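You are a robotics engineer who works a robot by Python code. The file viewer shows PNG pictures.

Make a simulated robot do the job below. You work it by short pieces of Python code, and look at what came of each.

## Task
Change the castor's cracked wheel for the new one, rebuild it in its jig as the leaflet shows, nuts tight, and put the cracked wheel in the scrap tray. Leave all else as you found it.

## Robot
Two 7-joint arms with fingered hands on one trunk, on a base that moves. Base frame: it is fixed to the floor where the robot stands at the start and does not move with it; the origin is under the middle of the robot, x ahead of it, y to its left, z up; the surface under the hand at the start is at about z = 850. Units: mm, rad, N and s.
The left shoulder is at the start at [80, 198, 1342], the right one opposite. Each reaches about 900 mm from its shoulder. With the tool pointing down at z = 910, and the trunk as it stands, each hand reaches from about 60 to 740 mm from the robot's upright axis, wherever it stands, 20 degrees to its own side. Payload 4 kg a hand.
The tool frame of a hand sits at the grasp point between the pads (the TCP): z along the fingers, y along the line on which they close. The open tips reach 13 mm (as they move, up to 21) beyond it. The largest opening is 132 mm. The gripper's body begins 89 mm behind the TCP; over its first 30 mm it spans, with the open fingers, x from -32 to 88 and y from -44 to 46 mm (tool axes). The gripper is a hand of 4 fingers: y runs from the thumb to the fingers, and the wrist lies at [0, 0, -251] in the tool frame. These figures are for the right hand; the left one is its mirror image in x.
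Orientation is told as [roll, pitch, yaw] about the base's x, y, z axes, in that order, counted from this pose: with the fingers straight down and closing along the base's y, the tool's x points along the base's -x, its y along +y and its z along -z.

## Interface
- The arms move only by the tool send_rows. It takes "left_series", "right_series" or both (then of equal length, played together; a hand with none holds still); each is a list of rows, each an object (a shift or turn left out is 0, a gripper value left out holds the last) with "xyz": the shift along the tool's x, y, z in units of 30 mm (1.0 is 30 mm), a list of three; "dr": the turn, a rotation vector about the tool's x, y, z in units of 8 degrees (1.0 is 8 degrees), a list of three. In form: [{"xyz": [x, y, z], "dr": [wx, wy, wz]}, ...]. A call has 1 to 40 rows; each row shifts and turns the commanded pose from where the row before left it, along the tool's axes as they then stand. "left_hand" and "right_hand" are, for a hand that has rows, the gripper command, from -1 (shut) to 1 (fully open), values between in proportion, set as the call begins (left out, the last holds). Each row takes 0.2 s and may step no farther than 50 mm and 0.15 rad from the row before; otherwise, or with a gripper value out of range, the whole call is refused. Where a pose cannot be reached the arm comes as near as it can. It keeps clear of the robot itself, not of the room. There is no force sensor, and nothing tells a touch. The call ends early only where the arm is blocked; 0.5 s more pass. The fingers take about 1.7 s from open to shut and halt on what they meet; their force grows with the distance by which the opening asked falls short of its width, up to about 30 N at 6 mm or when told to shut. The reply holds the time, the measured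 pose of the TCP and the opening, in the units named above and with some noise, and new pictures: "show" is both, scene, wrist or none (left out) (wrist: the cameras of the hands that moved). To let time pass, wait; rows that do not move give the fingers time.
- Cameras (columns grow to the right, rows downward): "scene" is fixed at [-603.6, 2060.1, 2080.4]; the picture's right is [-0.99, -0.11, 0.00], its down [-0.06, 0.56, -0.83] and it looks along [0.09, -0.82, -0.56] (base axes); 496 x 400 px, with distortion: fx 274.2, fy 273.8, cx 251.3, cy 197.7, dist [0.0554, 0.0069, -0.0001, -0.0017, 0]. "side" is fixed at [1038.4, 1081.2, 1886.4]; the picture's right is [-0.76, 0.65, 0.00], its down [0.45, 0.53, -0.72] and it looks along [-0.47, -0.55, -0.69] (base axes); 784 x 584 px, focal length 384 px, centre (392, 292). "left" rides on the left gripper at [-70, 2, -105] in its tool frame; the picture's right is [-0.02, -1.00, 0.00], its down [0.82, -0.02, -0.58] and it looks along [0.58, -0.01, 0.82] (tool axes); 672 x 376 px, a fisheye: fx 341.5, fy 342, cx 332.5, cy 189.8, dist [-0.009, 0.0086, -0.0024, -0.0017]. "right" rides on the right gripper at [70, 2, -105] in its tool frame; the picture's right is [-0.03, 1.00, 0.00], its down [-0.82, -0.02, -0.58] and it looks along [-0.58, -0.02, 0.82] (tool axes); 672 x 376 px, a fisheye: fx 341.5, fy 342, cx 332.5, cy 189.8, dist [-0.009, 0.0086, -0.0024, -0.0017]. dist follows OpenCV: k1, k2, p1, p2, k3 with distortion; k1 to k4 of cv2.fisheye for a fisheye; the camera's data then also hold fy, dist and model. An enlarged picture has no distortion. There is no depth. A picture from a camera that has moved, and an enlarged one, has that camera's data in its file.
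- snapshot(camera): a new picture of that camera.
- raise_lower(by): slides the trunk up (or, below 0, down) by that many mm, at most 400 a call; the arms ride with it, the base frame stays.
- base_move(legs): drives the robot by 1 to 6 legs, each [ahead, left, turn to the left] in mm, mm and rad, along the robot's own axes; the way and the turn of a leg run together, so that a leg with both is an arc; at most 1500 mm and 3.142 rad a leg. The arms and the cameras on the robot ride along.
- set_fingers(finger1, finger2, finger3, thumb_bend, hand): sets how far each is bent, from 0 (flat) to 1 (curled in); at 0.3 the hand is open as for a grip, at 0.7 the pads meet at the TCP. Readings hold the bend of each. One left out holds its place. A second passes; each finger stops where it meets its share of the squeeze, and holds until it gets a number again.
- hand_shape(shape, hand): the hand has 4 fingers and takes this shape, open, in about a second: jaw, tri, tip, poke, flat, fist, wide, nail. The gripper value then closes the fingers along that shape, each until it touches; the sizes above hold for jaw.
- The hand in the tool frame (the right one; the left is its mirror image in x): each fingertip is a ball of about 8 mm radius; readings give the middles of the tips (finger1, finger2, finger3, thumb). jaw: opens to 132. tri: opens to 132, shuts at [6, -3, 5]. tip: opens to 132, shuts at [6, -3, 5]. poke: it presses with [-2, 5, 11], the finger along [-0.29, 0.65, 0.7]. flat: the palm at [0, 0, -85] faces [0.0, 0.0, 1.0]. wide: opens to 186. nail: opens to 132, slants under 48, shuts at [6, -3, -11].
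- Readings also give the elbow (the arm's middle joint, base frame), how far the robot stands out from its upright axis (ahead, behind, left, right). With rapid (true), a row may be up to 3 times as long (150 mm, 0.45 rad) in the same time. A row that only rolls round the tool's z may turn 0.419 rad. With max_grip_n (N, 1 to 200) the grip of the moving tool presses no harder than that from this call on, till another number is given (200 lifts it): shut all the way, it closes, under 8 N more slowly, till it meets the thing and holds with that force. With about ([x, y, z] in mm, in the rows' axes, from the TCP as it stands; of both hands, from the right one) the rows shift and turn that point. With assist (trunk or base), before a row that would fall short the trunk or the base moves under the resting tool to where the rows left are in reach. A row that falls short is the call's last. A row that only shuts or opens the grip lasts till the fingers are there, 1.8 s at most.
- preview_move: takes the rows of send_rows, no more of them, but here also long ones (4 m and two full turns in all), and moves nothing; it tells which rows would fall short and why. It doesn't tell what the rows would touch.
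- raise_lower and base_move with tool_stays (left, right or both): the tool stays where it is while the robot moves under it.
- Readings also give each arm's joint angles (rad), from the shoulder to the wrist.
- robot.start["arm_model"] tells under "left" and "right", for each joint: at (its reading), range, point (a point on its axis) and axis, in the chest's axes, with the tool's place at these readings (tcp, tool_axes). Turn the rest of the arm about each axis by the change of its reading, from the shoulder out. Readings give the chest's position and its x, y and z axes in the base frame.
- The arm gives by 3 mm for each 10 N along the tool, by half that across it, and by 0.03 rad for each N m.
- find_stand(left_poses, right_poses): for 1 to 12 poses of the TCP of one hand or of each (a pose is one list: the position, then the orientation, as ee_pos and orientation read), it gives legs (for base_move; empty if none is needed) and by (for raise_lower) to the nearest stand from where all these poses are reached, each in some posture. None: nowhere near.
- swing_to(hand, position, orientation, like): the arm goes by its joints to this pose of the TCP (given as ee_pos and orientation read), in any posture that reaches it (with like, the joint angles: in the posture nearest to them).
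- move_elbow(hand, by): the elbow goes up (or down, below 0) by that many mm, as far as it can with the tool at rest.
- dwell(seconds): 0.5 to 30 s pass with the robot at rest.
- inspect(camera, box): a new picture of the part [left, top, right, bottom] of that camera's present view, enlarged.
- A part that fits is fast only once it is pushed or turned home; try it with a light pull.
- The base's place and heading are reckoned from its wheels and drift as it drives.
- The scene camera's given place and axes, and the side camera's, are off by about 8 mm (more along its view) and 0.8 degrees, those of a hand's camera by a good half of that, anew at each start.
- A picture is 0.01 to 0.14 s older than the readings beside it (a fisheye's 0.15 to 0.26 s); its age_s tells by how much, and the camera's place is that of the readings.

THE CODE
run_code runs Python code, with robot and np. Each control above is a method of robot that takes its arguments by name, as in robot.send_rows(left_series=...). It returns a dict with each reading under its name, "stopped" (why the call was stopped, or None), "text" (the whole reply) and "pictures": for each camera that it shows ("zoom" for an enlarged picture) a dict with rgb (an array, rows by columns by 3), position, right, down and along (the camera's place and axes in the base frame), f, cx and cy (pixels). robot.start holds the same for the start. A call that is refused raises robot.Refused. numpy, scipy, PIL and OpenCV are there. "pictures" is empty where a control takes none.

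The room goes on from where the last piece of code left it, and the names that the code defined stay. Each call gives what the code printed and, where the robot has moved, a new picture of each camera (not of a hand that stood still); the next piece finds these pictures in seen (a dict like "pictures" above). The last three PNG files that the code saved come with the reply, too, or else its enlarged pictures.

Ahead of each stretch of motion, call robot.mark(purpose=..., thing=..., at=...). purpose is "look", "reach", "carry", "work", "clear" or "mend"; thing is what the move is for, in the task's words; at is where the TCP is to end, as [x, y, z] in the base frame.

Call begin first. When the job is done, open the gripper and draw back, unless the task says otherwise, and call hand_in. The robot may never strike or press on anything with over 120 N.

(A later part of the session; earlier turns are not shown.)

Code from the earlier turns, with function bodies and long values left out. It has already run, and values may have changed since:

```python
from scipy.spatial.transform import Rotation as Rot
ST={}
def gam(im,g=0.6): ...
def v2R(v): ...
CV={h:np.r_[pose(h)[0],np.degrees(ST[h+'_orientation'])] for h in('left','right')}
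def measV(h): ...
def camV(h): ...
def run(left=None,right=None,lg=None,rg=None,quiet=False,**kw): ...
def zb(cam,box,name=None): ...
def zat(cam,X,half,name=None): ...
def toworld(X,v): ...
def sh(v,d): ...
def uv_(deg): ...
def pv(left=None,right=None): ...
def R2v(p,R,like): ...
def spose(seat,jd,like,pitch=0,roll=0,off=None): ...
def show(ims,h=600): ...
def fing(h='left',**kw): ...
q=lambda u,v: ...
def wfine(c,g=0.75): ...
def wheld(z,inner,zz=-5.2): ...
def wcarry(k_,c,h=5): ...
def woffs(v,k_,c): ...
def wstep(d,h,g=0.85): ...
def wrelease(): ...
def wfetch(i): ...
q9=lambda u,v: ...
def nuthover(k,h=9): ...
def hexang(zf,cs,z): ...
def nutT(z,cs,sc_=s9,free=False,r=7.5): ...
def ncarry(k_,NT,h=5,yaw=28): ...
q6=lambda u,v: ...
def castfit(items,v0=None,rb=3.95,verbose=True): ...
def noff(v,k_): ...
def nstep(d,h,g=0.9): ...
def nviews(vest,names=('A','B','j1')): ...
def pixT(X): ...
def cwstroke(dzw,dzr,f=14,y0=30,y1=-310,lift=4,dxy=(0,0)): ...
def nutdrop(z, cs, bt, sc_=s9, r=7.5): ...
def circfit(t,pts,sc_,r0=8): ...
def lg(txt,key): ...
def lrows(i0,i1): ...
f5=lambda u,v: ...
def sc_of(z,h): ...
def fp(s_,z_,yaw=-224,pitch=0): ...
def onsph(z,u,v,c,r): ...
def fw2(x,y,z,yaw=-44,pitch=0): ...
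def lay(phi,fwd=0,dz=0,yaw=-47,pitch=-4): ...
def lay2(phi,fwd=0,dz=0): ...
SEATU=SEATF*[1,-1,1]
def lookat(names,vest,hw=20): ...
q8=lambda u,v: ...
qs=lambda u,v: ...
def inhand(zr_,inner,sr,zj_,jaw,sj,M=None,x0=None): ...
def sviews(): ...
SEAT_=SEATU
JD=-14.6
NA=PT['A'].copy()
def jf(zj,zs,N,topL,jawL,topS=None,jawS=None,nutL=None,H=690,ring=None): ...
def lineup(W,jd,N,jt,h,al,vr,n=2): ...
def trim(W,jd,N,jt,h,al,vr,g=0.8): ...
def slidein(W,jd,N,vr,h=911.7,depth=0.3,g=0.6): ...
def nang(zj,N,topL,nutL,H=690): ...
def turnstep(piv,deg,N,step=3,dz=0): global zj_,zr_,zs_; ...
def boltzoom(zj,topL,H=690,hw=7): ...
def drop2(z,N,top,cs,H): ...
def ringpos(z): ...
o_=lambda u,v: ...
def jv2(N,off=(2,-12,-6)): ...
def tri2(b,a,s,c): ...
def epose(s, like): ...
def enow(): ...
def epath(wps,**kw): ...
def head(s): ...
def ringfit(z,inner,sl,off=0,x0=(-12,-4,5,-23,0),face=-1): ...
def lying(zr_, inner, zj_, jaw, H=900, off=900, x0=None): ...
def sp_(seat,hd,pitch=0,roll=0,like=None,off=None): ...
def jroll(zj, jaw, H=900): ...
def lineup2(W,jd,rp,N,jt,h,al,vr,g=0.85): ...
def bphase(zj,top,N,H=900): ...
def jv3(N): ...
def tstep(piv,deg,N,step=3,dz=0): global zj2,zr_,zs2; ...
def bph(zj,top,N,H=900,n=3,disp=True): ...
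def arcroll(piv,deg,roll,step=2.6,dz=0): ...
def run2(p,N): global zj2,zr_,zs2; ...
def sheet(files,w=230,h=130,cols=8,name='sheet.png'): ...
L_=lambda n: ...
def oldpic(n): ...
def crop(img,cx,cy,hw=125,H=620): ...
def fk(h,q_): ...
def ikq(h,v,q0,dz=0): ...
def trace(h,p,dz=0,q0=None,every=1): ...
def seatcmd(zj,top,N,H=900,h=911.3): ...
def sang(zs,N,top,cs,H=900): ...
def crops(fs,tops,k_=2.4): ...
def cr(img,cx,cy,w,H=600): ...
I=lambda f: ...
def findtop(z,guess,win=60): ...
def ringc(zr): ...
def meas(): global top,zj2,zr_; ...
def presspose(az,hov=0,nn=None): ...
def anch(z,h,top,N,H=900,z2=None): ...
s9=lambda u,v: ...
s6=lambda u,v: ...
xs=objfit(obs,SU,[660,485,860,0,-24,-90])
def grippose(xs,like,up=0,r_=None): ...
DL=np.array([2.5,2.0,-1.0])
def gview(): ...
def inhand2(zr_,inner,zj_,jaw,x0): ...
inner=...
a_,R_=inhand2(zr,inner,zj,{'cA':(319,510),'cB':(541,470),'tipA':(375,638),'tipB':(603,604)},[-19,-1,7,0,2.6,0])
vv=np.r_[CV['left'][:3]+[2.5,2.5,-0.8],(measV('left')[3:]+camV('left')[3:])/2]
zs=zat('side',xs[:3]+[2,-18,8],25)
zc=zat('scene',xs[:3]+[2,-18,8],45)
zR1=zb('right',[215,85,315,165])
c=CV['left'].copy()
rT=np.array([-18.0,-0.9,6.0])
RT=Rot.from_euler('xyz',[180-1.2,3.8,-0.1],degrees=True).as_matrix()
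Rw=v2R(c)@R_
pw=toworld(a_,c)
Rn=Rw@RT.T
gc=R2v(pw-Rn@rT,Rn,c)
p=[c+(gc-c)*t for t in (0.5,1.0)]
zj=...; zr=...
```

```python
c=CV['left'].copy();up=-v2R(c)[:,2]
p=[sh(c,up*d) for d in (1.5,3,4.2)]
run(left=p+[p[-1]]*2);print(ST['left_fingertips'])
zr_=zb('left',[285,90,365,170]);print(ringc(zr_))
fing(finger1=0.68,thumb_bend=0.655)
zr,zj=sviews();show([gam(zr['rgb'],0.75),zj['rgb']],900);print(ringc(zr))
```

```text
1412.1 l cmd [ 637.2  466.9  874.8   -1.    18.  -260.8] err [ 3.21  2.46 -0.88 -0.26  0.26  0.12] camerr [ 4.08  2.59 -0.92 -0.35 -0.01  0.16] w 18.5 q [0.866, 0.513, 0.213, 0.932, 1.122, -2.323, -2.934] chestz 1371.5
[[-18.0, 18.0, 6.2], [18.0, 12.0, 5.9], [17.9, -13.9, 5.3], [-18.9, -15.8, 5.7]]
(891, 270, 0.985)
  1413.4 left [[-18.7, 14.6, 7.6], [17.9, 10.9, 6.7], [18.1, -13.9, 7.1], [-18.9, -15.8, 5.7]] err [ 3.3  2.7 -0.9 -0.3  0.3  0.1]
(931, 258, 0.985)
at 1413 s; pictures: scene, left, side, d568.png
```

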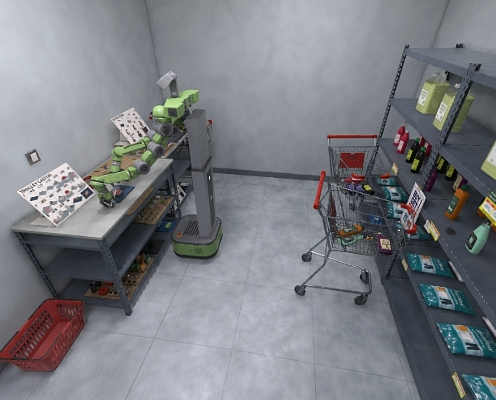

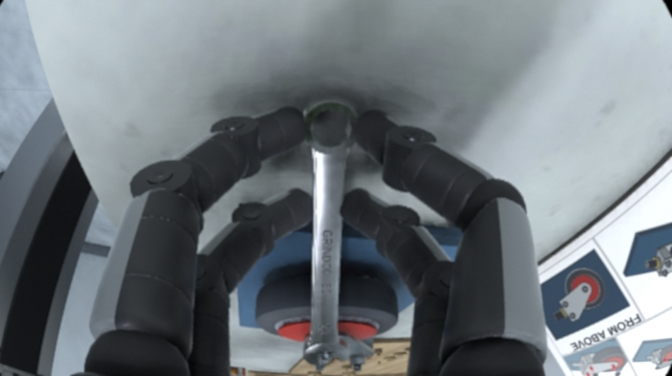

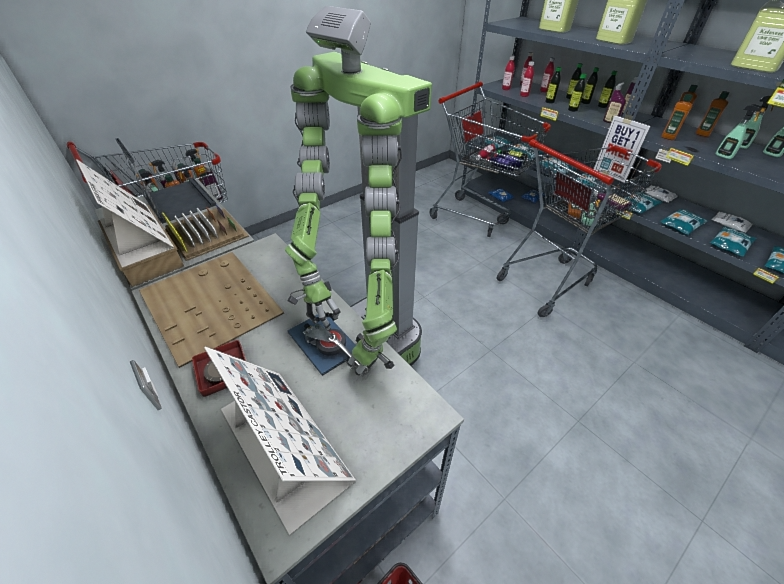

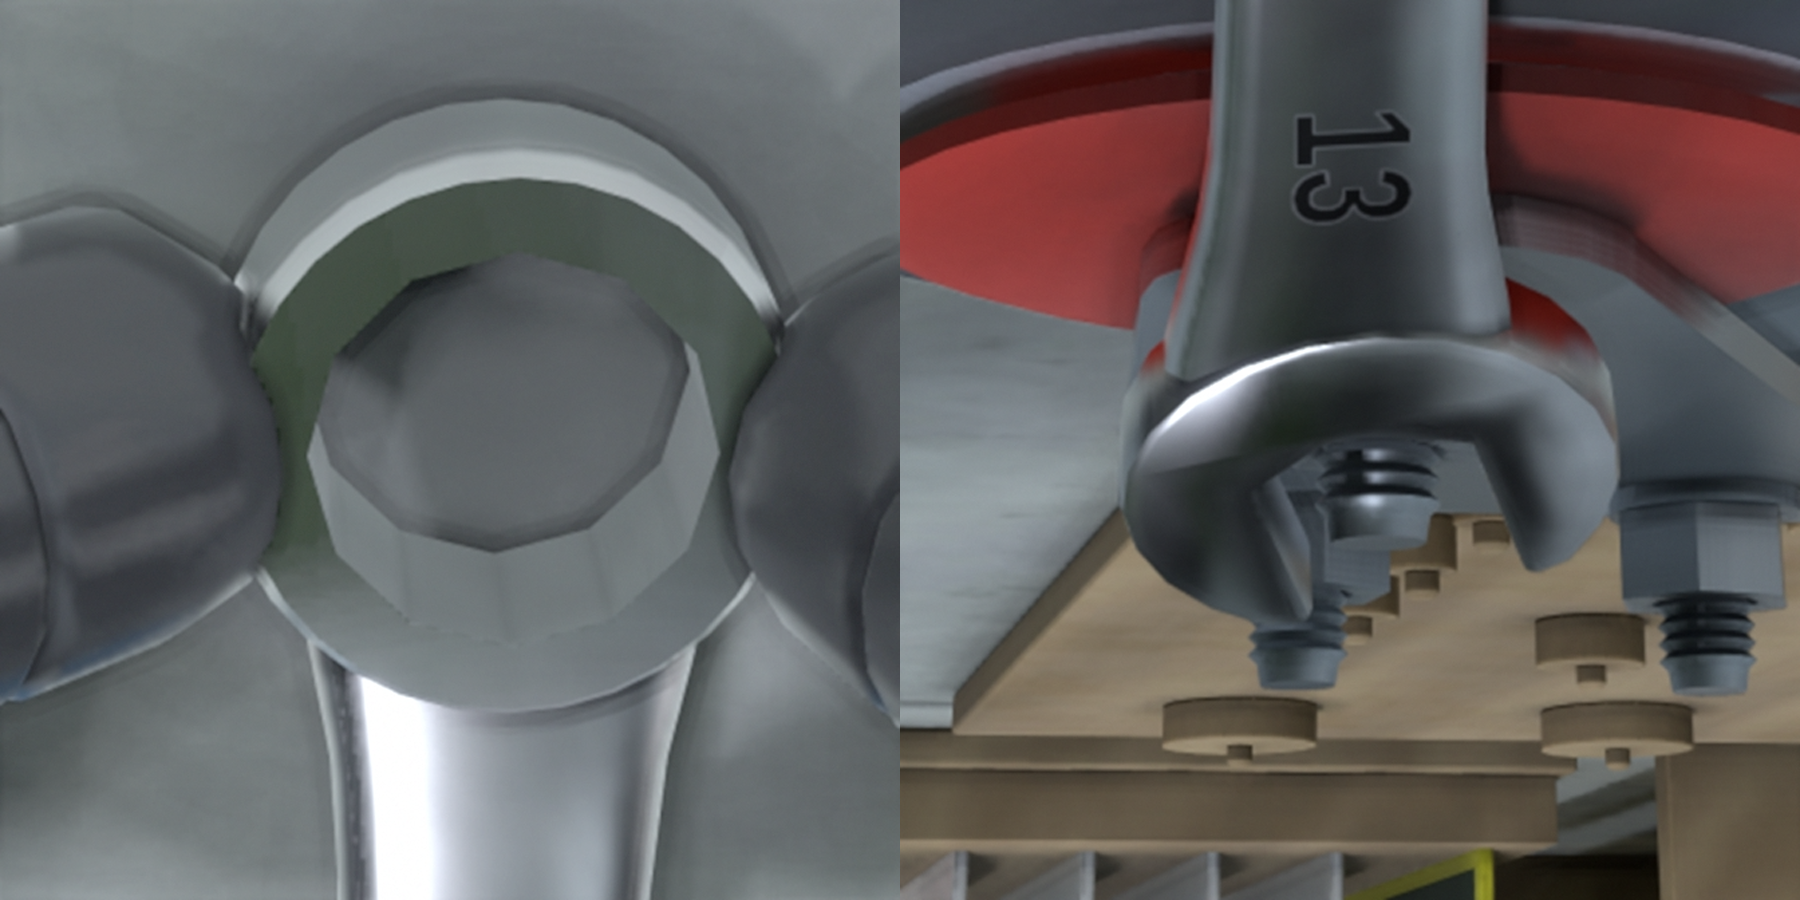

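```python
inner=[(522,252),(626,278),(697,353),(719,453),(690,548),(616,617),(514,641),(411,618),(337,553),(308,455),(336,355),(413,281)]
a_,R_=inhand2(zr,inner,zj,{'cA':(351,490),'cB':(572,440),'tipA':(408,618),'tipB':(633,570)},[-19,-1,7,0,2.6,0])
vv=np.r_[CV['left'][:3]+[3.2,2.5,-0.9],(measV('left')[3:]+camV('left')[3:])/2];print('ring in world',toworld(a_,vv).round(1))
print(Rot.from_matrix(v2R(vv)@R_).as_euler('xyz',degrees=True).round(1),toworld(a_+R_@SEATU,vv).round(1))
zR2=zb('right',[335,115,400,180]);zS2=zat('side',np.array([665,360,905]),30);show([gam(zR2['rgb'],.8),gam(zS2['rgb'],.8)],780)
```

```text
ring mid [-18.82  -2.83   9.07] roll,pitch,yaw [-4.29  4.32  0.19] handle@front [18.1 -2.7  6.3] res 1.6
ring in world [640.9 484.8 859.5]
[ -2.9 -22.4 -80.9] [665.  347.1 917. ]
at 1413 s; pictures: d569.png
```

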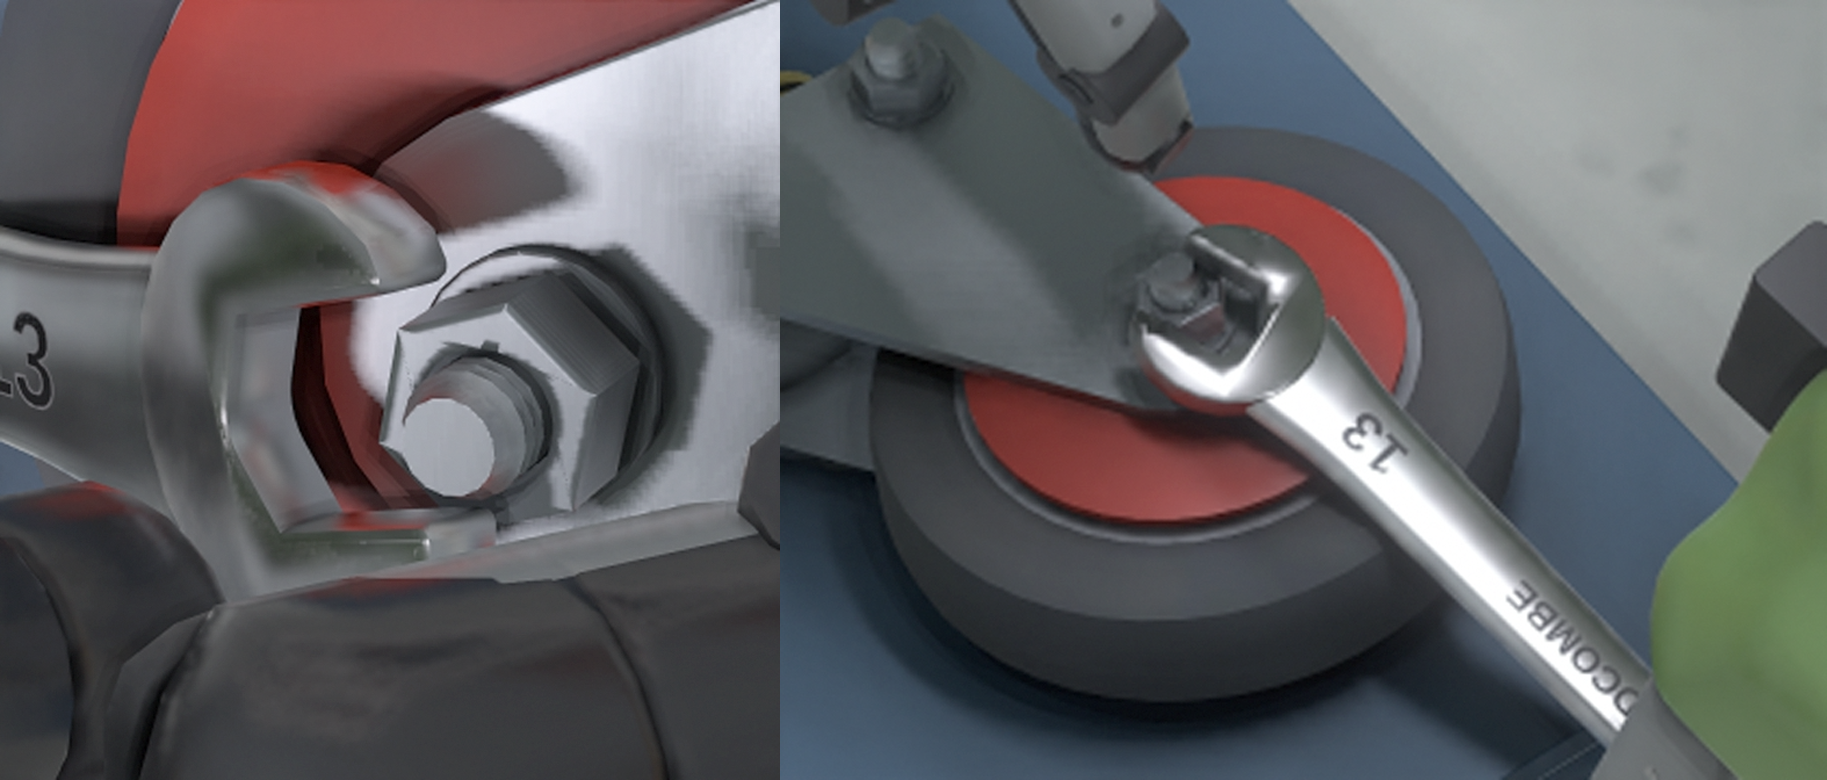

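```python
RE=lambda r_,p_,y_:Rot.from_euler('xyz',[180+r_,p_,y_],degrees=True).as_matrix()
def rel(c,a0,R0_,a1,R1_):
    Rn=v2R(c)@R0_@R1_.T;return R2v(toworld(a0,c)-Rn@a1,Rn,c)
def turnabout(c,P,axis,deg):
    D=Rot.from_rotvec(np.asarray(axis)*np.radians(deg)).as_matrix();return R2v(P+D@(c[:3]-P),D@v2R(c),c)
lin=lambda a,b,n:[a+(b-a)*t for t in np.arange(1,n+1)/n]
c=CV['left'].copy()
Ra=RE(-4.3,3.7,0.2);Rb=RE(-4.3,8.2,0.2);c1=rel(c,a_,Ra,a_,Rb)
sup=toworld(a_+Rb@[138,0,-3],c1);ax=uv_(-80.9+90)
c2=turnabout(c1,sup,ax,5.0)
hp=a_+Rb@[37,0,0];Rc_=RE(-4.3,2.0,0.2);ac=hp-Rc_@[37,0,0];c3=rel(c2,a_,Rb,ac,Rc_)
print(c.round(1),c1.round(1),c2.round(1),c3.round(1),hp.round(1),ac.round(1),sep='\n')
if pv(left=[c1,c2,c3]):
    robot.mark(purpose='mend',thing='spanner (re-seat the grip)',at=list(map(float,(c3[:3]+DL).round(0))))
    fing(finger2=0.637,finger3=0.625)
    run(left=lin(c,c1,3)+[c1]*2)
    fing(finger2=0.703,finger3=0.683)
    zr1,zj1=sviews()
    run(left=lin(c1,c2,4)+[c2]*2)
    zr,zj=sviews();show([gam(zr1['rgb'],0.75),zj1['rgb']],600);show([gam(zr['rgb'],0.75),zj['rgb']],900);print(ringc(zr),ST['left_fingertips'])
```

```text
[ 637.2  466.9  874.8   -1.    18.  -260.8]
[ 637.4  465.9  873.5   -1.    13.5 -260.7]
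[ 637.   468.5  883.5   -1.     8.5 -260.7]
[ 637.   468.5  881.6   -1.    14.7 -260.8]
[17.8 -2.7  3.8]
[-19.2  -2.8   5.1]
every row is in reach
  1414.3 left [[-18.5, 12.6, 6.2], [17.8, 18.3, 7.2], [18.2, -20.4, 6.5], [-16.2, -17.9, 7.4]] err [ 3.4  2.9 -0.8 -0.3  0.3  0.2]
1415.4 l cmd [ 637.4  465.9  873.5   -1.    13.5 -260.7] err [ 3.11  2.93 -1.35 -0.44  0.46  0.32] camerr [ 3.4   3.54 -1.59 -0.42  0.3   0.26] w 16.3 q [0.841, 0.454, 0.239, 1.012, 1.059, -2.309, -2.92] chestz 1371.5
  1416.7 left [[-18.0, 14.4, 5.9], [18.0, 11.3, 5.6], [17.3, -13.9, 6.4], [-17.1, -17.8, 7.3]] err [ 2.2  2.2 -1.4 -0.4  0.5  0.3]
1418.0 l cmd [ 637.   468.5  883.5   -1.     8.5 -260.7] err [ 2.43  0.75 -0.34 -0.42  0.19  0.21] camerr [ 3.3   0.8  -0.74 -0.39  0.05  0.17] w 15.9 q [0.806, 0.386, 0.286, 1.105, 1.002, -2.332, -2.883] chestz 1371.5
(924, 248, 1.015) [[-18.1, 12.7, 5.6], [17.8, 9.9, 6.1], [17.3, -13.9, 6.4], [-17.8, -18.4, 6.1]]
at 1418 s; pictures: scene, left, side, d570.png, d571.png
```

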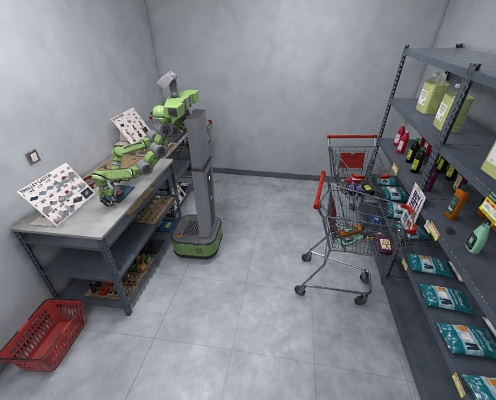

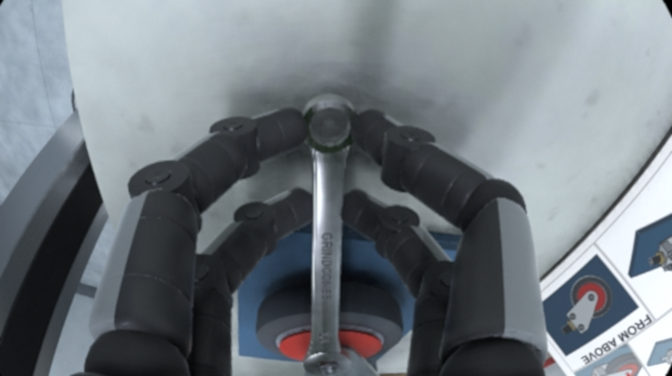

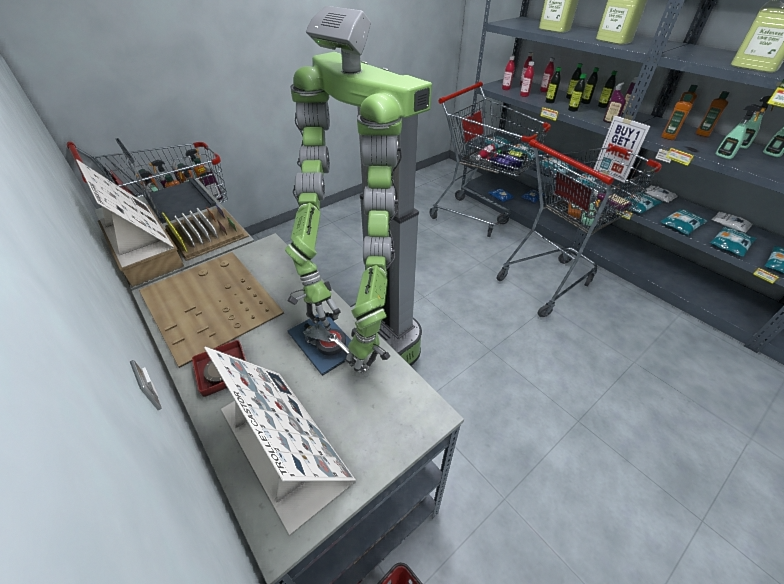

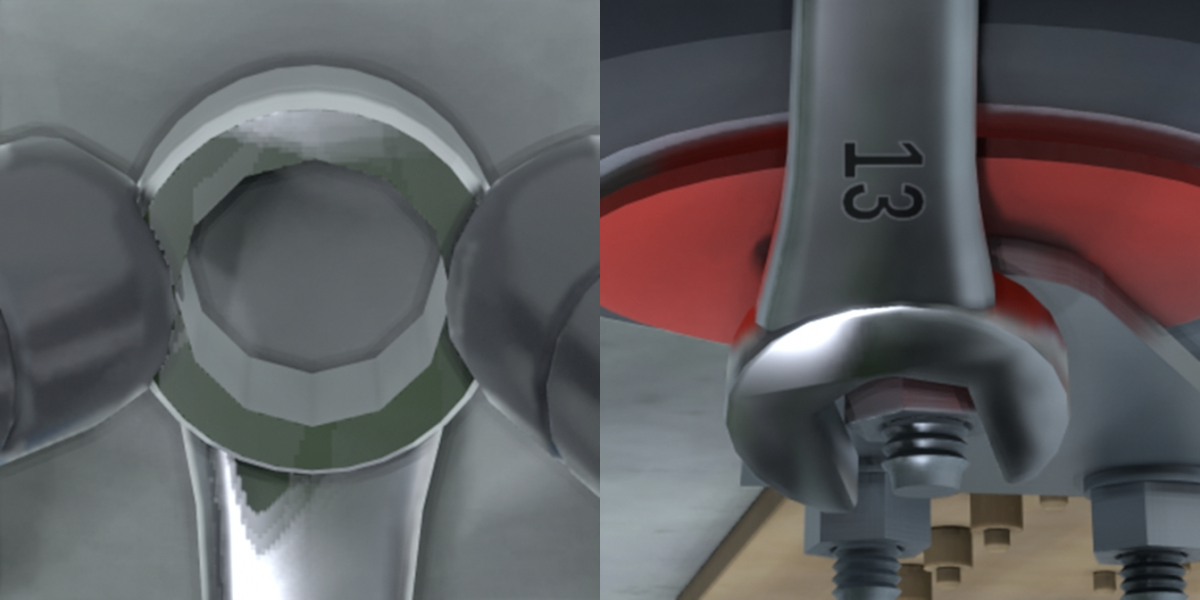

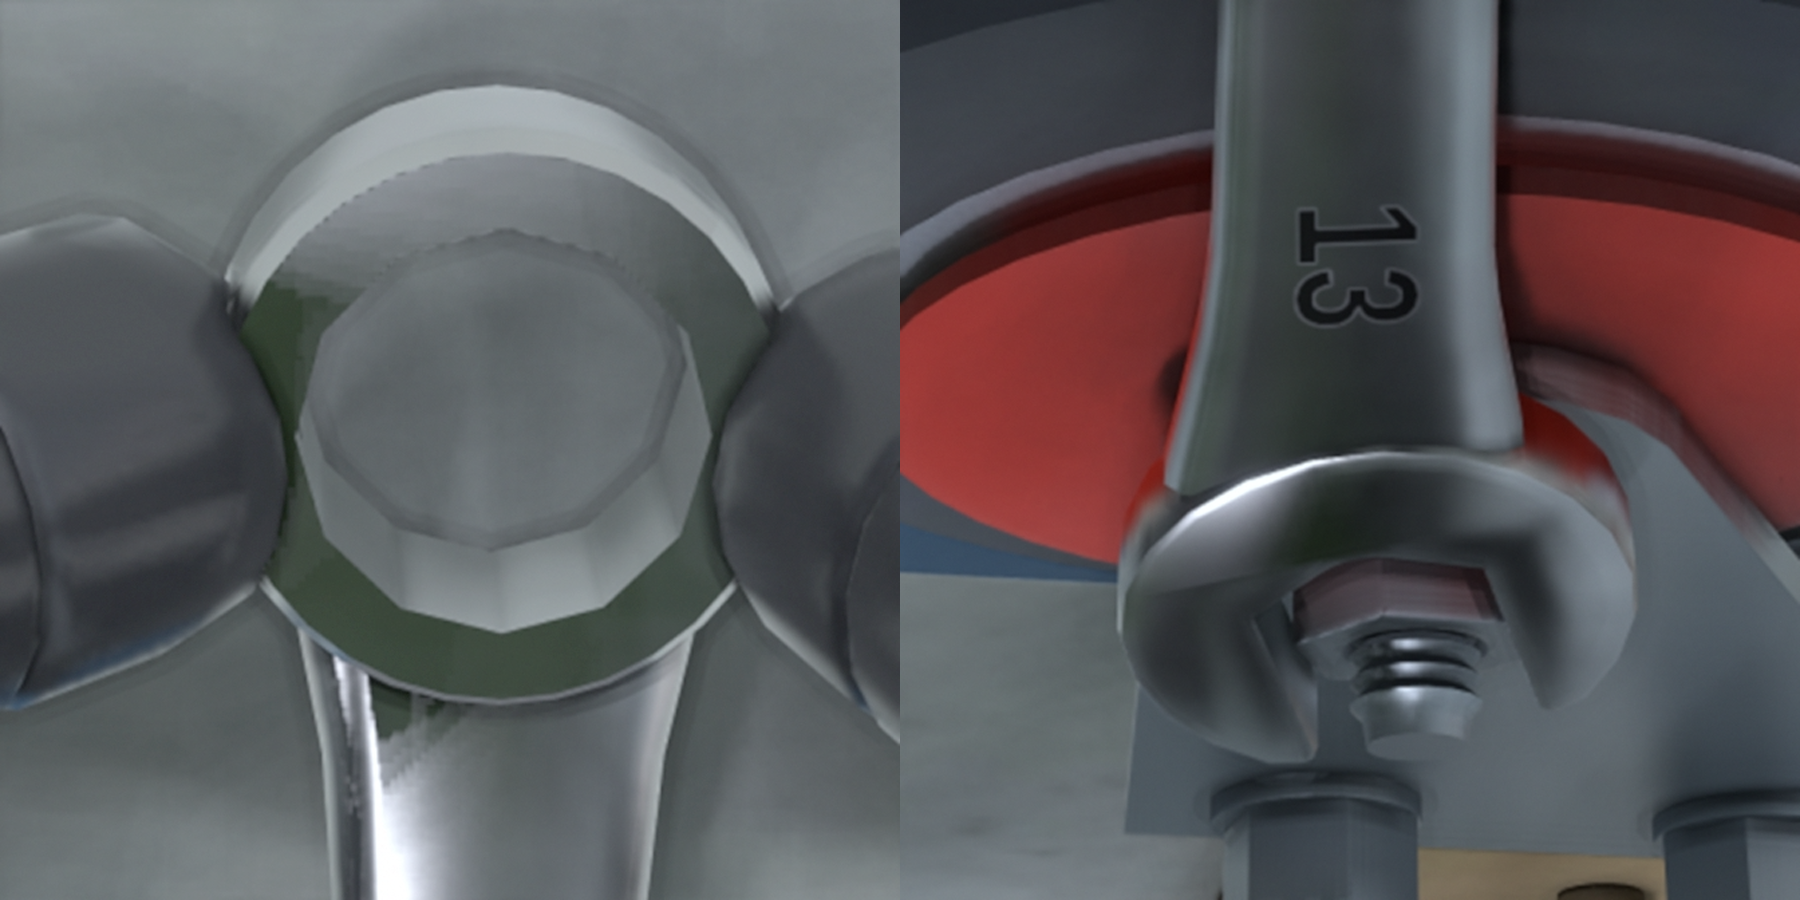

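```python
inner=[(505,229),(610,257),(686,330),(712,434),(682,533),(606,605),(503,633),(401,608),(325,536),(297,436),(324,333),(400,258)]
a_,R_=inhand2(zr,inner,zj,{'cA':(353,620),'cB':(581,566),'tipA':(410,757),'tipB':(644,706)},[-19,-1,7,0,6,0])
e_=Rot.from_matrix(R_).as_euler('xyz',degrees=True);hp=a_+R_@[37,0,0]
pit=np.degrees(np.arcsin((5.0-hp[2])/37));Rc_=RE((e_[0]%360)-180,pit,e_[2]);ac=hp-Rc_@[37,0,0];c=CV['left'].copy();c3=rel(c,a_,R_,ac,Rc_);print(hp.round(1),pit.round(1),c3.round(1))
if 2.3<hp[2]<5.2 and pv(left=[c3]):
    fing(finger1=0.612,thumb_bend=0.6)
    run(left=lin(c,c3,3)+[c3]*2)
    zr1,zj1=sviews();rc=ringc(zr1);print(rc)
    fing(finger1=0.672,thumb_bend=0.657)
    zr,zj=sviews();show([gam(zr1['rgb'],0.75),zj1['rgb']],600);show([gam(zr['rgb'],0.75),zj['rgb']],900);print(ringc(zr),ST['left_fingertips'])
```

```text
ring mid [-19.56  -2.47   8.42] roll,pitch,yaw [-3.72  7.2  -0.13] handle@front [17.2 -2.6  3.8] res 1.7
[17.2 -2.6  3.8] 1.9 [ 637.   468.5  881.9   -1.    13.8 -260.8]
every row is in reach
  1418.9 left [[-18.0, 20.6, 5.9], [18.5, 10.7, 6.5], [18.0, -12.5, 4.7], [-18.0, -26.7, 5.7]] err [ 2.4  0.7 -0.4 -0.4  0.2  0.2]
1420.0 l cmd [ 637.   468.5  881.9   -1.    13.8 -260.8] err [ 2.11  1.01 -0.71 -0.45  0.26  0.08] camerr [ 2.96  1.75 -1.37 -0.43  0.29  0.23] w 32.4 q [0.846, 0.45, 0.262, 1.009, 1.087, -2.344, -2.899] chestz 1371.5
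(909, 296, 1.015)
  1420.9 left [[-17.7, 15.0, 6.6], [17.8, 11.9, 7.2], [18.3, -13.5, 7.4], [-18.1, -16.9, 6.0]] err [ 2.1  1.1 -0.7 -0.3  0.3  0.4]
(909, 280, 1) [[-17.7, 15.0, 6.6], [17.8, 11.9, 7.2], [18.3, -13.5, 7.4], [-18.1, -16.9, 6.0]]
at 1421 s; pictures: scene, left, side, d572.png, d573.png
```

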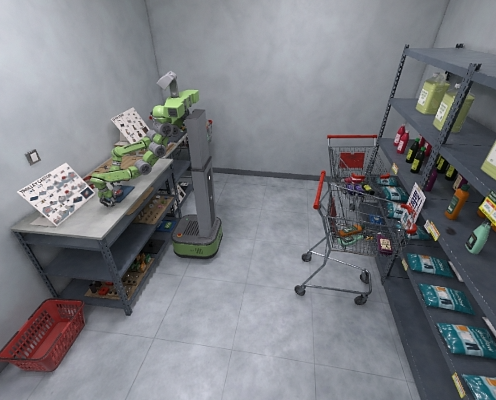

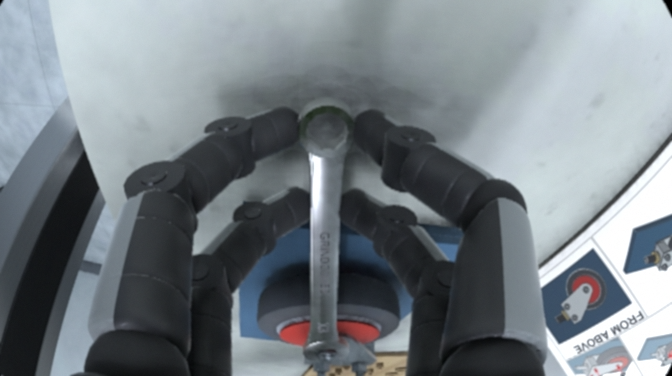

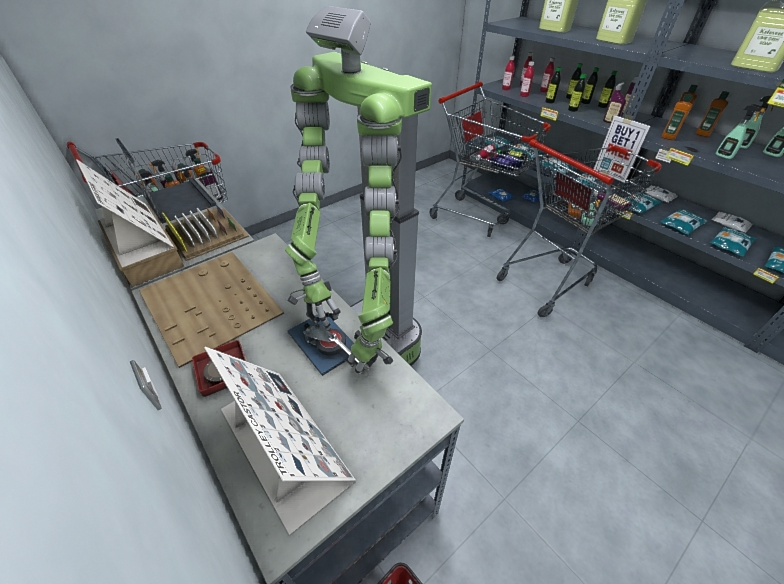

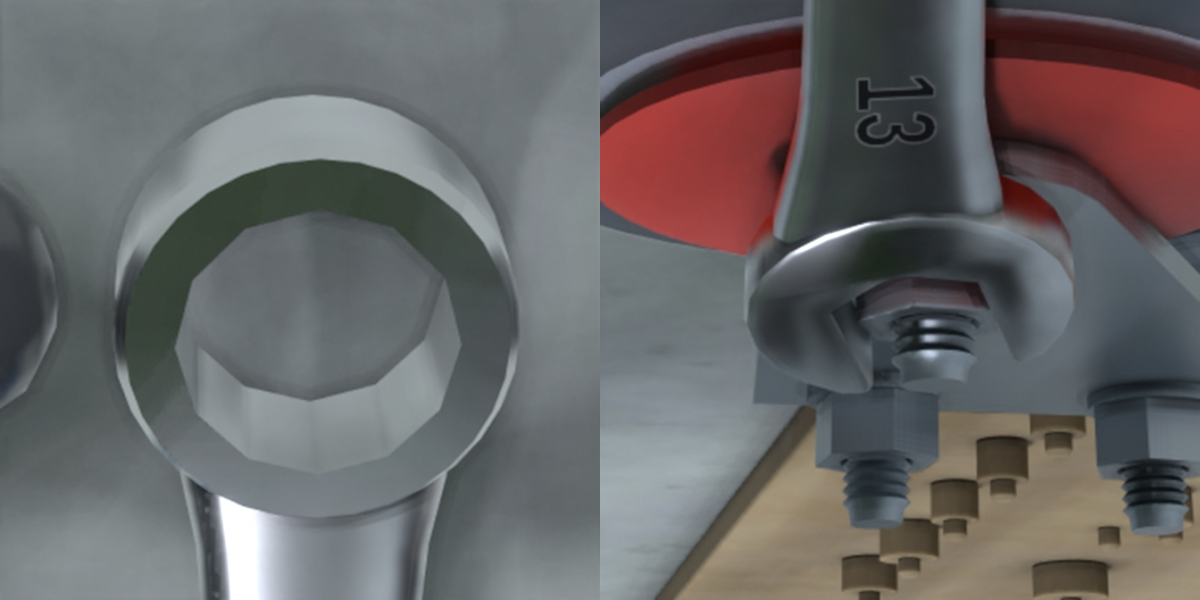

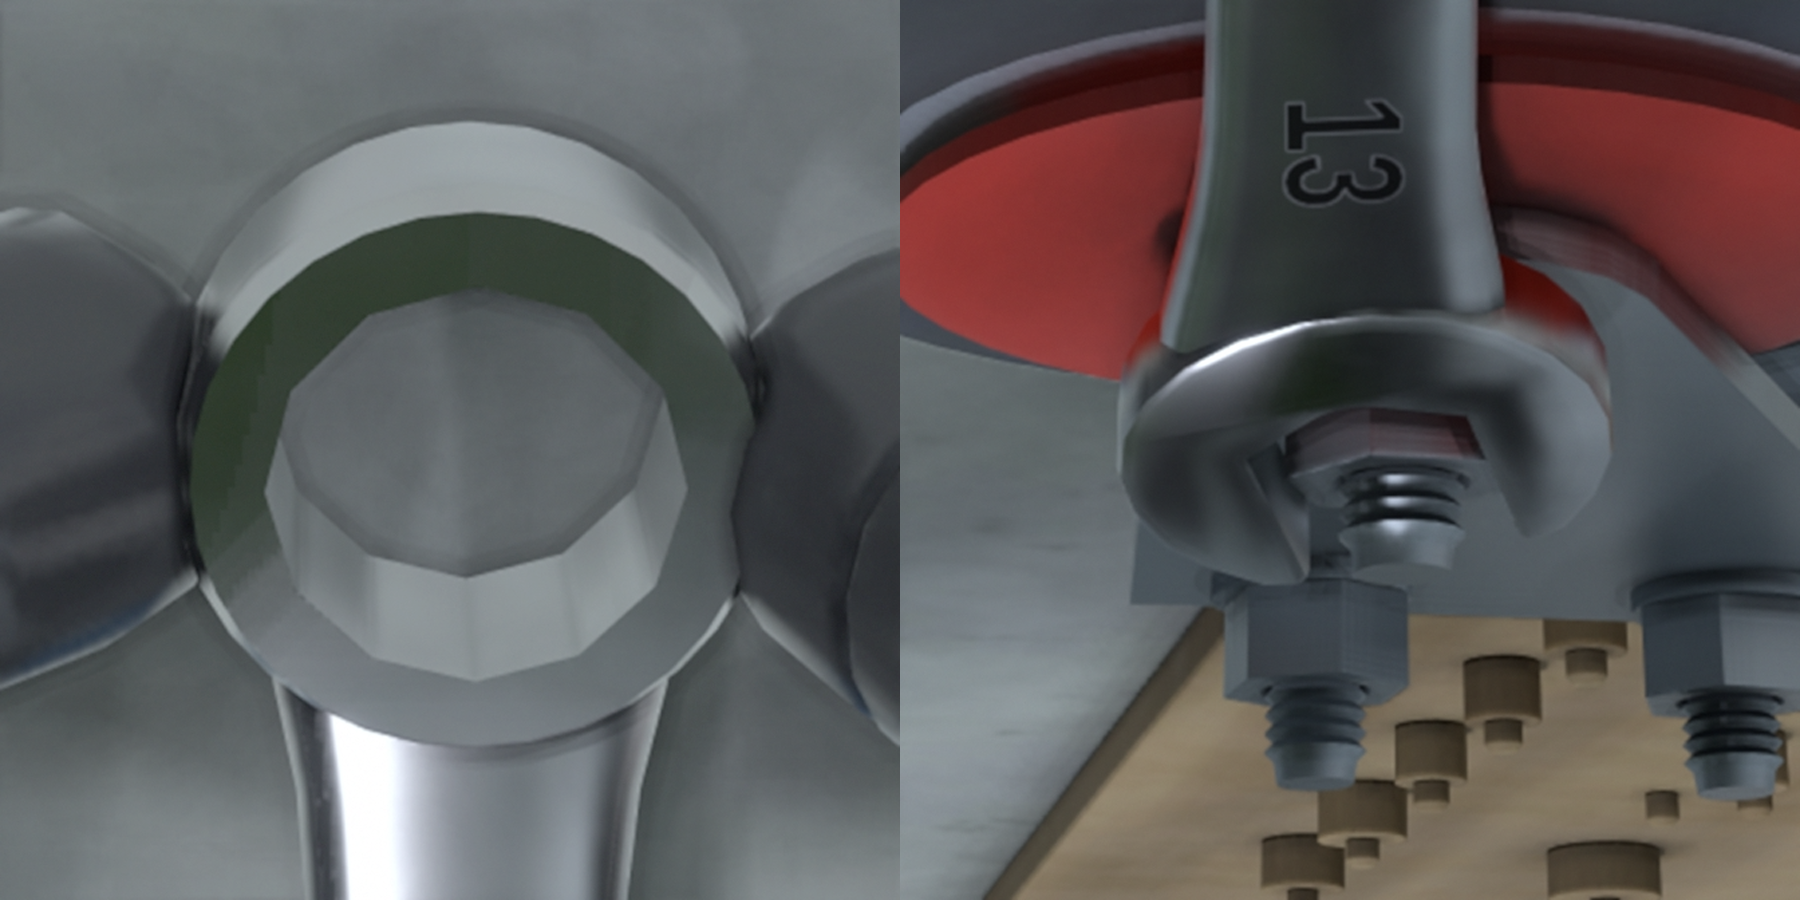

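```python
inner=[(481,288),(589,315),(664,387),(687,489),(658,588),(581,655),(476,681),(373,658),(297,591),(266,492),(291,389),(369,315)]
a_,R_=inhand2(zr,inner,zj,{'cA':(345,460),'cB':(567,415),'tipA':(401,579),'tipB':(629,535)},[-19,-1,6,0,2,0])
rT,RT=a_.copy(),R_.copy();DL=np.array([2.8,1.5,-1.0]);c=CV['left'].copy()
s0=toworld(rT+RT@SEAT_,c)+DL;rp0=Rot.from_matrix(v2R(c)@RT).as_euler('xyz',degrees=True);j0=rp0[2]-JD;print(s0.round(1),rp0.round(1),j0)
p=[];like=c
for d,z_,f in ((1,1.0,0.05),(3,2.2,0.14),(6,3,0.27),(9,3.3,0.42),(12,3.3,0.57),(14.5,3.2,0.72)):
    like=spose(s0-d*uv_(j0)+[0,0,z_],j0,like,pitch=rp0[1]*(1-f),roll=rp0[0]*(1-f));p.append(like)
sa=s0-14.5*uv_(j0)+[0,0,3.2];ra=np.linalg.norm((sa-NA)[:2]);aa=np.degrees(np.arctan2(*(NA-sa)[1::-1]));print('r,angle',ra,aa)
n=16
for i in range(1,n+1):
    t=i/n;e=t*t*(3-2*t);f=0.72+0.28*min(1,t*4)
    s=np.r_[(NA-(ra+(22.5-ra)*min(1,t*4))*uv_(aa+(0.8-aa)*e))[:2],sa[2]+(914.0-sa[2])*e]
    like=spose(s,j0+(0.8-j0)*e,like,pitch=rp0[1]*(1-f),roll=rp0[0]*(1-f));p.append(like)
print(p[-1].round(1))
if 2<(a_+R_@[37,0,0])[2]<5.3 and pv(left=p):
    robot.mark(purpose='reach',thing='nut A (new bite with the spanner)',at=list(map(float,(p[-1][:3]+DL).round(0))))
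    run(left=p+[p[-1]]*2)
    zr_=zb('left',[285,90,365,170]);print(ringc(zr_))
    zR2=zb('right',[335,115,420,200]);show([gam(zr_['rgb'],0.6),gam(zR2['rgb'],0.7)],672)
    zj2,zs2=jv2(NA,off=(-10,0,-4))
```

```text
ring mid [-19.39  -1.61   5.1 ] roll,pitch,yaw [-2.92  2.12 -0.16] handle@front [17.6 -1.7  3.7] res 1.4
[664.2 344.5 912.7] [ -1.9 -15.9 -80.7] -66.06208696519519
r,angle 20.00054085312245 -65.98431894506263
[ 512.4  365.3  919.3   -2.9   -2.1 -193.9]
every row is in reach
1425.8 l cmd [ 512.4  365.3  919.3   -2.9   -2.1 -193.9] err [3.29 0.62 0.01 0.11 0.07 0.24] camerr [ 3.17  0.84 -1.79  0.15  0.01  0.26] w 16.8 q [0.71, -0.461, 0.88, 1.564, 0.976, -2.569, -1.503] chestz 1370.3
(912, 281, 1)
[[-17.7, 15.0, 6.6], [17.8, 11.9, 7.2], [18.3, -13.5, 7.4], [-18.1, -16.9, 6.0]]
at 1426 s; pictures: scene, left, side, d574.png, d575.png, d576.png
```

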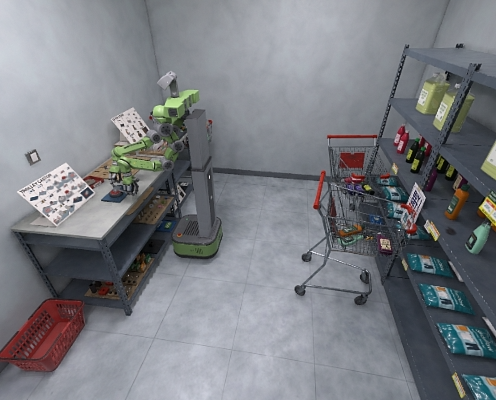

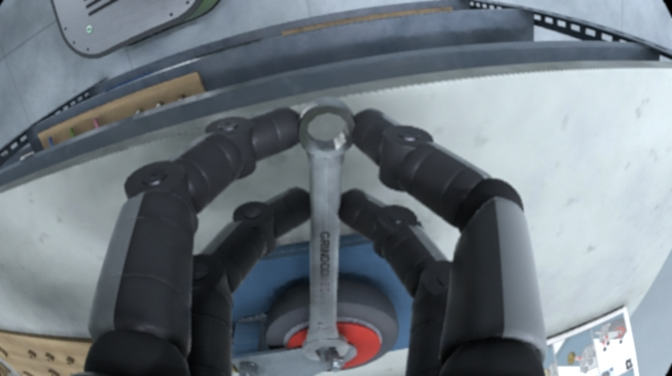

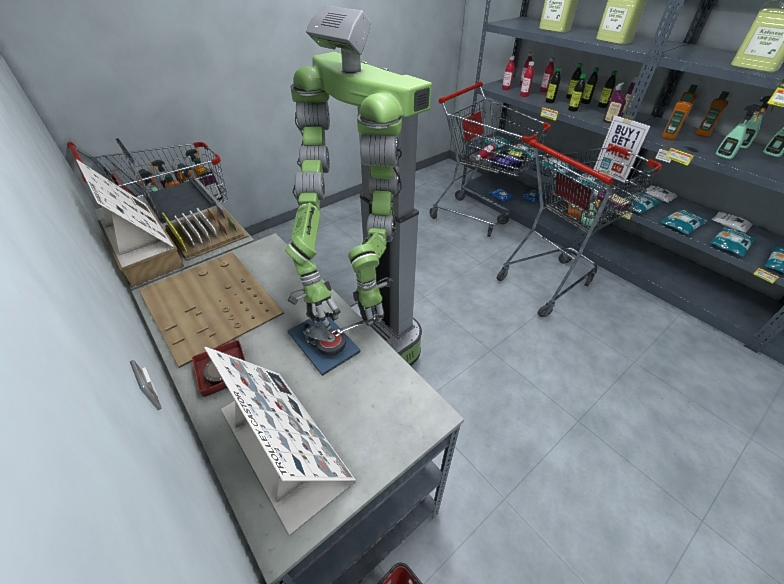

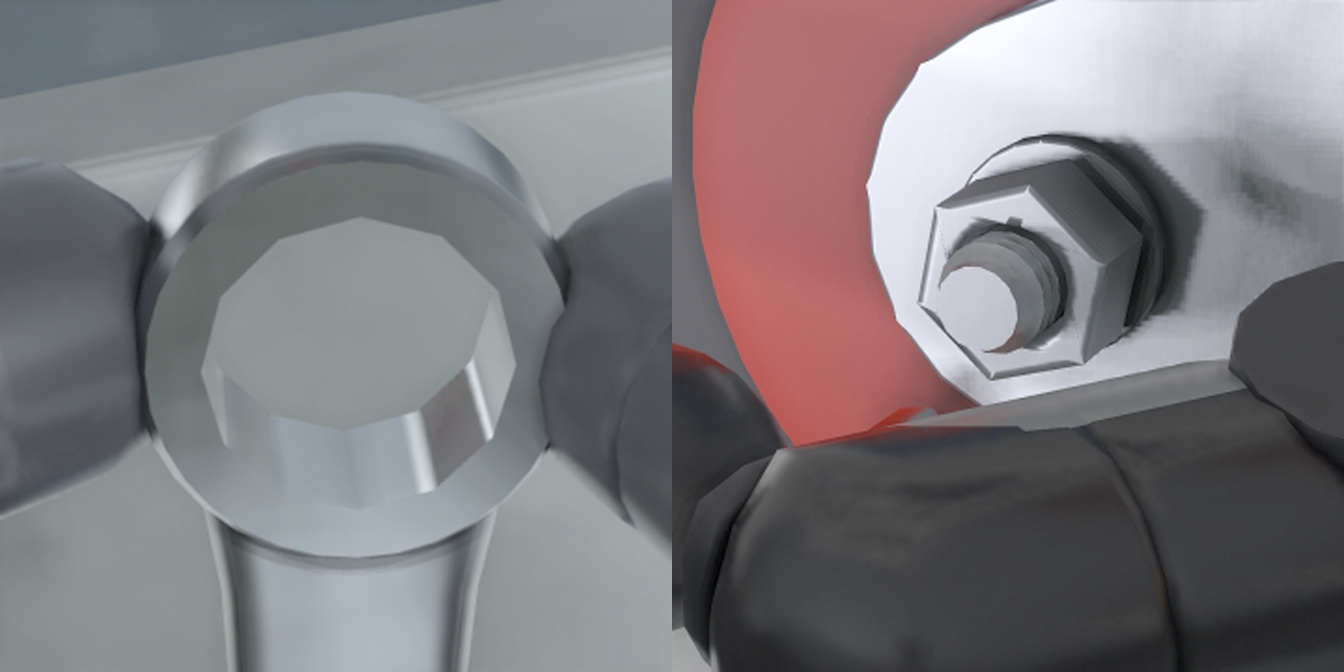

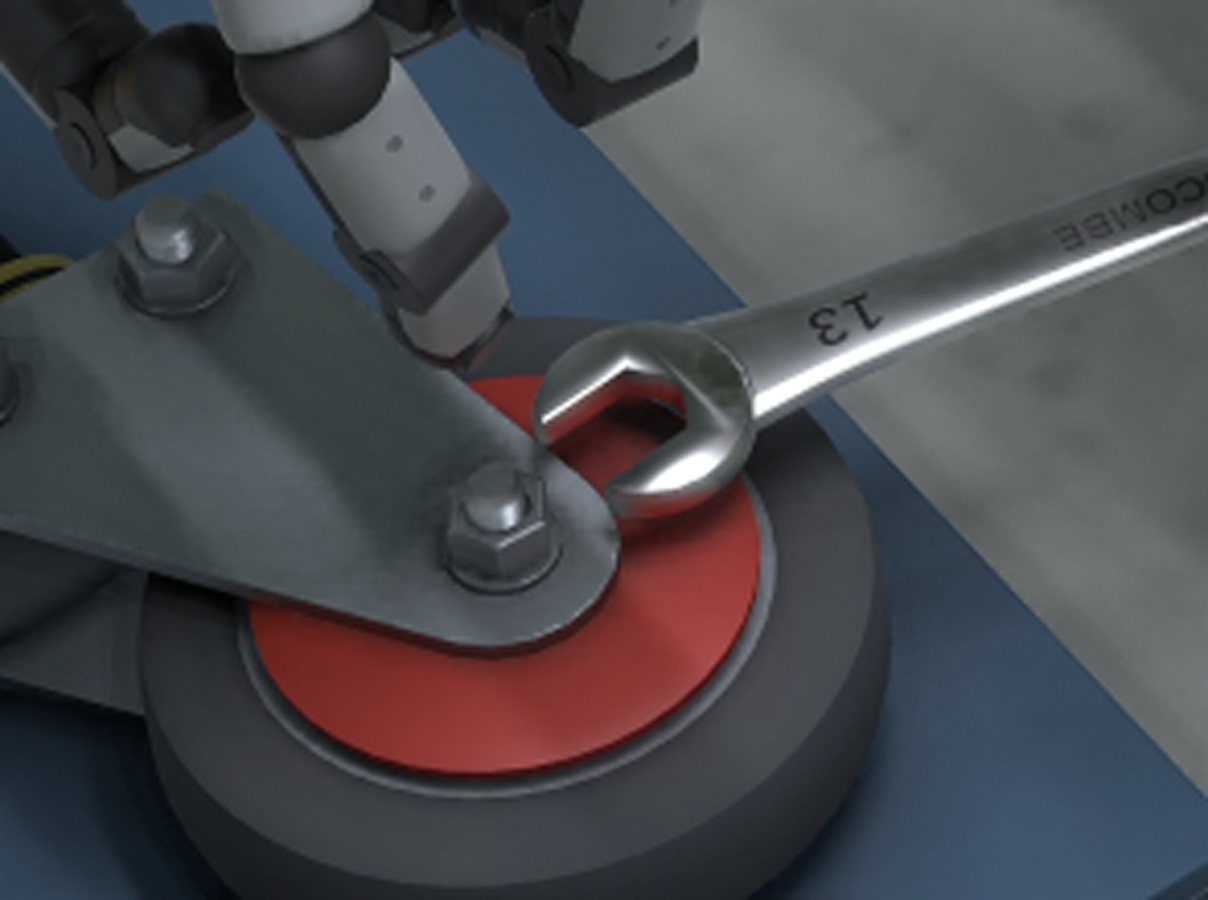

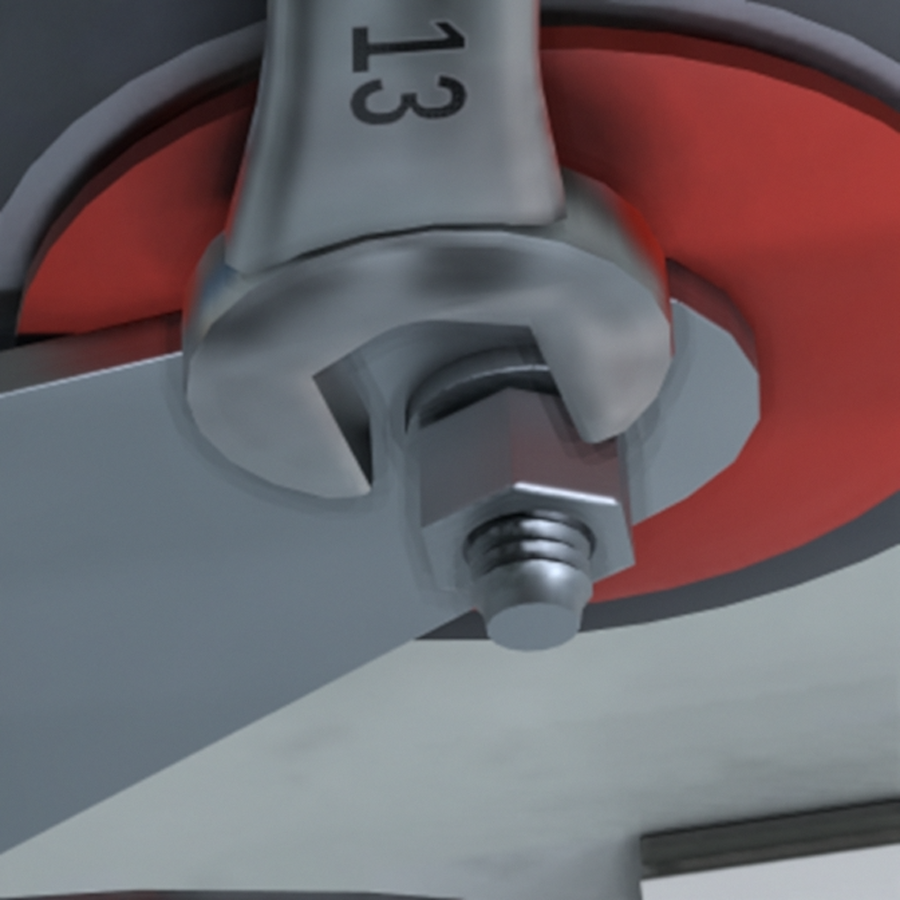

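```python
JLc={'tipA':(367,494),'tipB':(594,442),'cA':(312,376),'cB':(529,326)};top=(533,626);cs=[(514,485),(619,502),(634,562),(422,528)]
W,jd_,vr=jf(zj2,zs2,NA,top,JLc,o_(491,481),{'tipA':o_(543,418),'tipB':o_(610,488),'cA':o_(628,358)},cs,H=900)
na=nang(zj2,NA,top,cs,H=900)[1];jt=(na+30)%60-30;phS=bph(zj2,top,NA,disp=False);PIC0=zj2['rgb']
rpn=Rot.from_matrix(v2R(vr)@RT).as_euler('xyz',degrees=True);print(rpn.round(1),jt)
l_=lineup2(W,jd_,(0,0),NA,jt,912.8,-18.0,vr,g=1.0)
robot.mark(purpose='reach',thing='nut A (slide the spanner on)',at=list(map(float,(l_[-1][:3]+DL+18*uv_(jt)).round(0))))
run(left=[(CV['left']+l_[0])/2]+l_+[l_[-1]]*2)
zj2,zs2=jv2(NA,off=(-10,0,-4))
```

```text
anchor side [ 0.2  0.3 -0.3]
hand d [1.8 0.4 0.6] spanner rpy [ -3.6   0.8 -13.4] res 3.4
seat [643.3 338.4 913.6] jd 1.2 along -23.2 lat -0.6
nut (np.float64(915.0), np.float64(56.1), np.float64(1.2))
nut z, angle, res 915.03 56.1 1.6
bolt phase (np.float64(0.42), np.float64(1.8), array([243., 241.]))
[ -0.1  -0.  -13.5] -3.9000000000000057
1426.9 l cmd [ 520.5  378.9  918.5   -2.9   -2.1 -198.9] err [ 3.67  1.89 -1.49  0.05 -0.05  0.34] camerr [ 6.7   0.85 -1.59 -0.03 -0.01  0.27] w 16.8 q [0.73, -0.387, 0.836, 1.536, 0.967, -2.555, -1.62] chestz 1370.3
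[[-17.7, 15.0, 6.6], [17.8, 11.9, 7.2], [18.3, -13.5, 7.4], [-18.1, -16.9, 6.0]]
at 1427 s; pictures: scene, left, side, d577.png, d578.png
```

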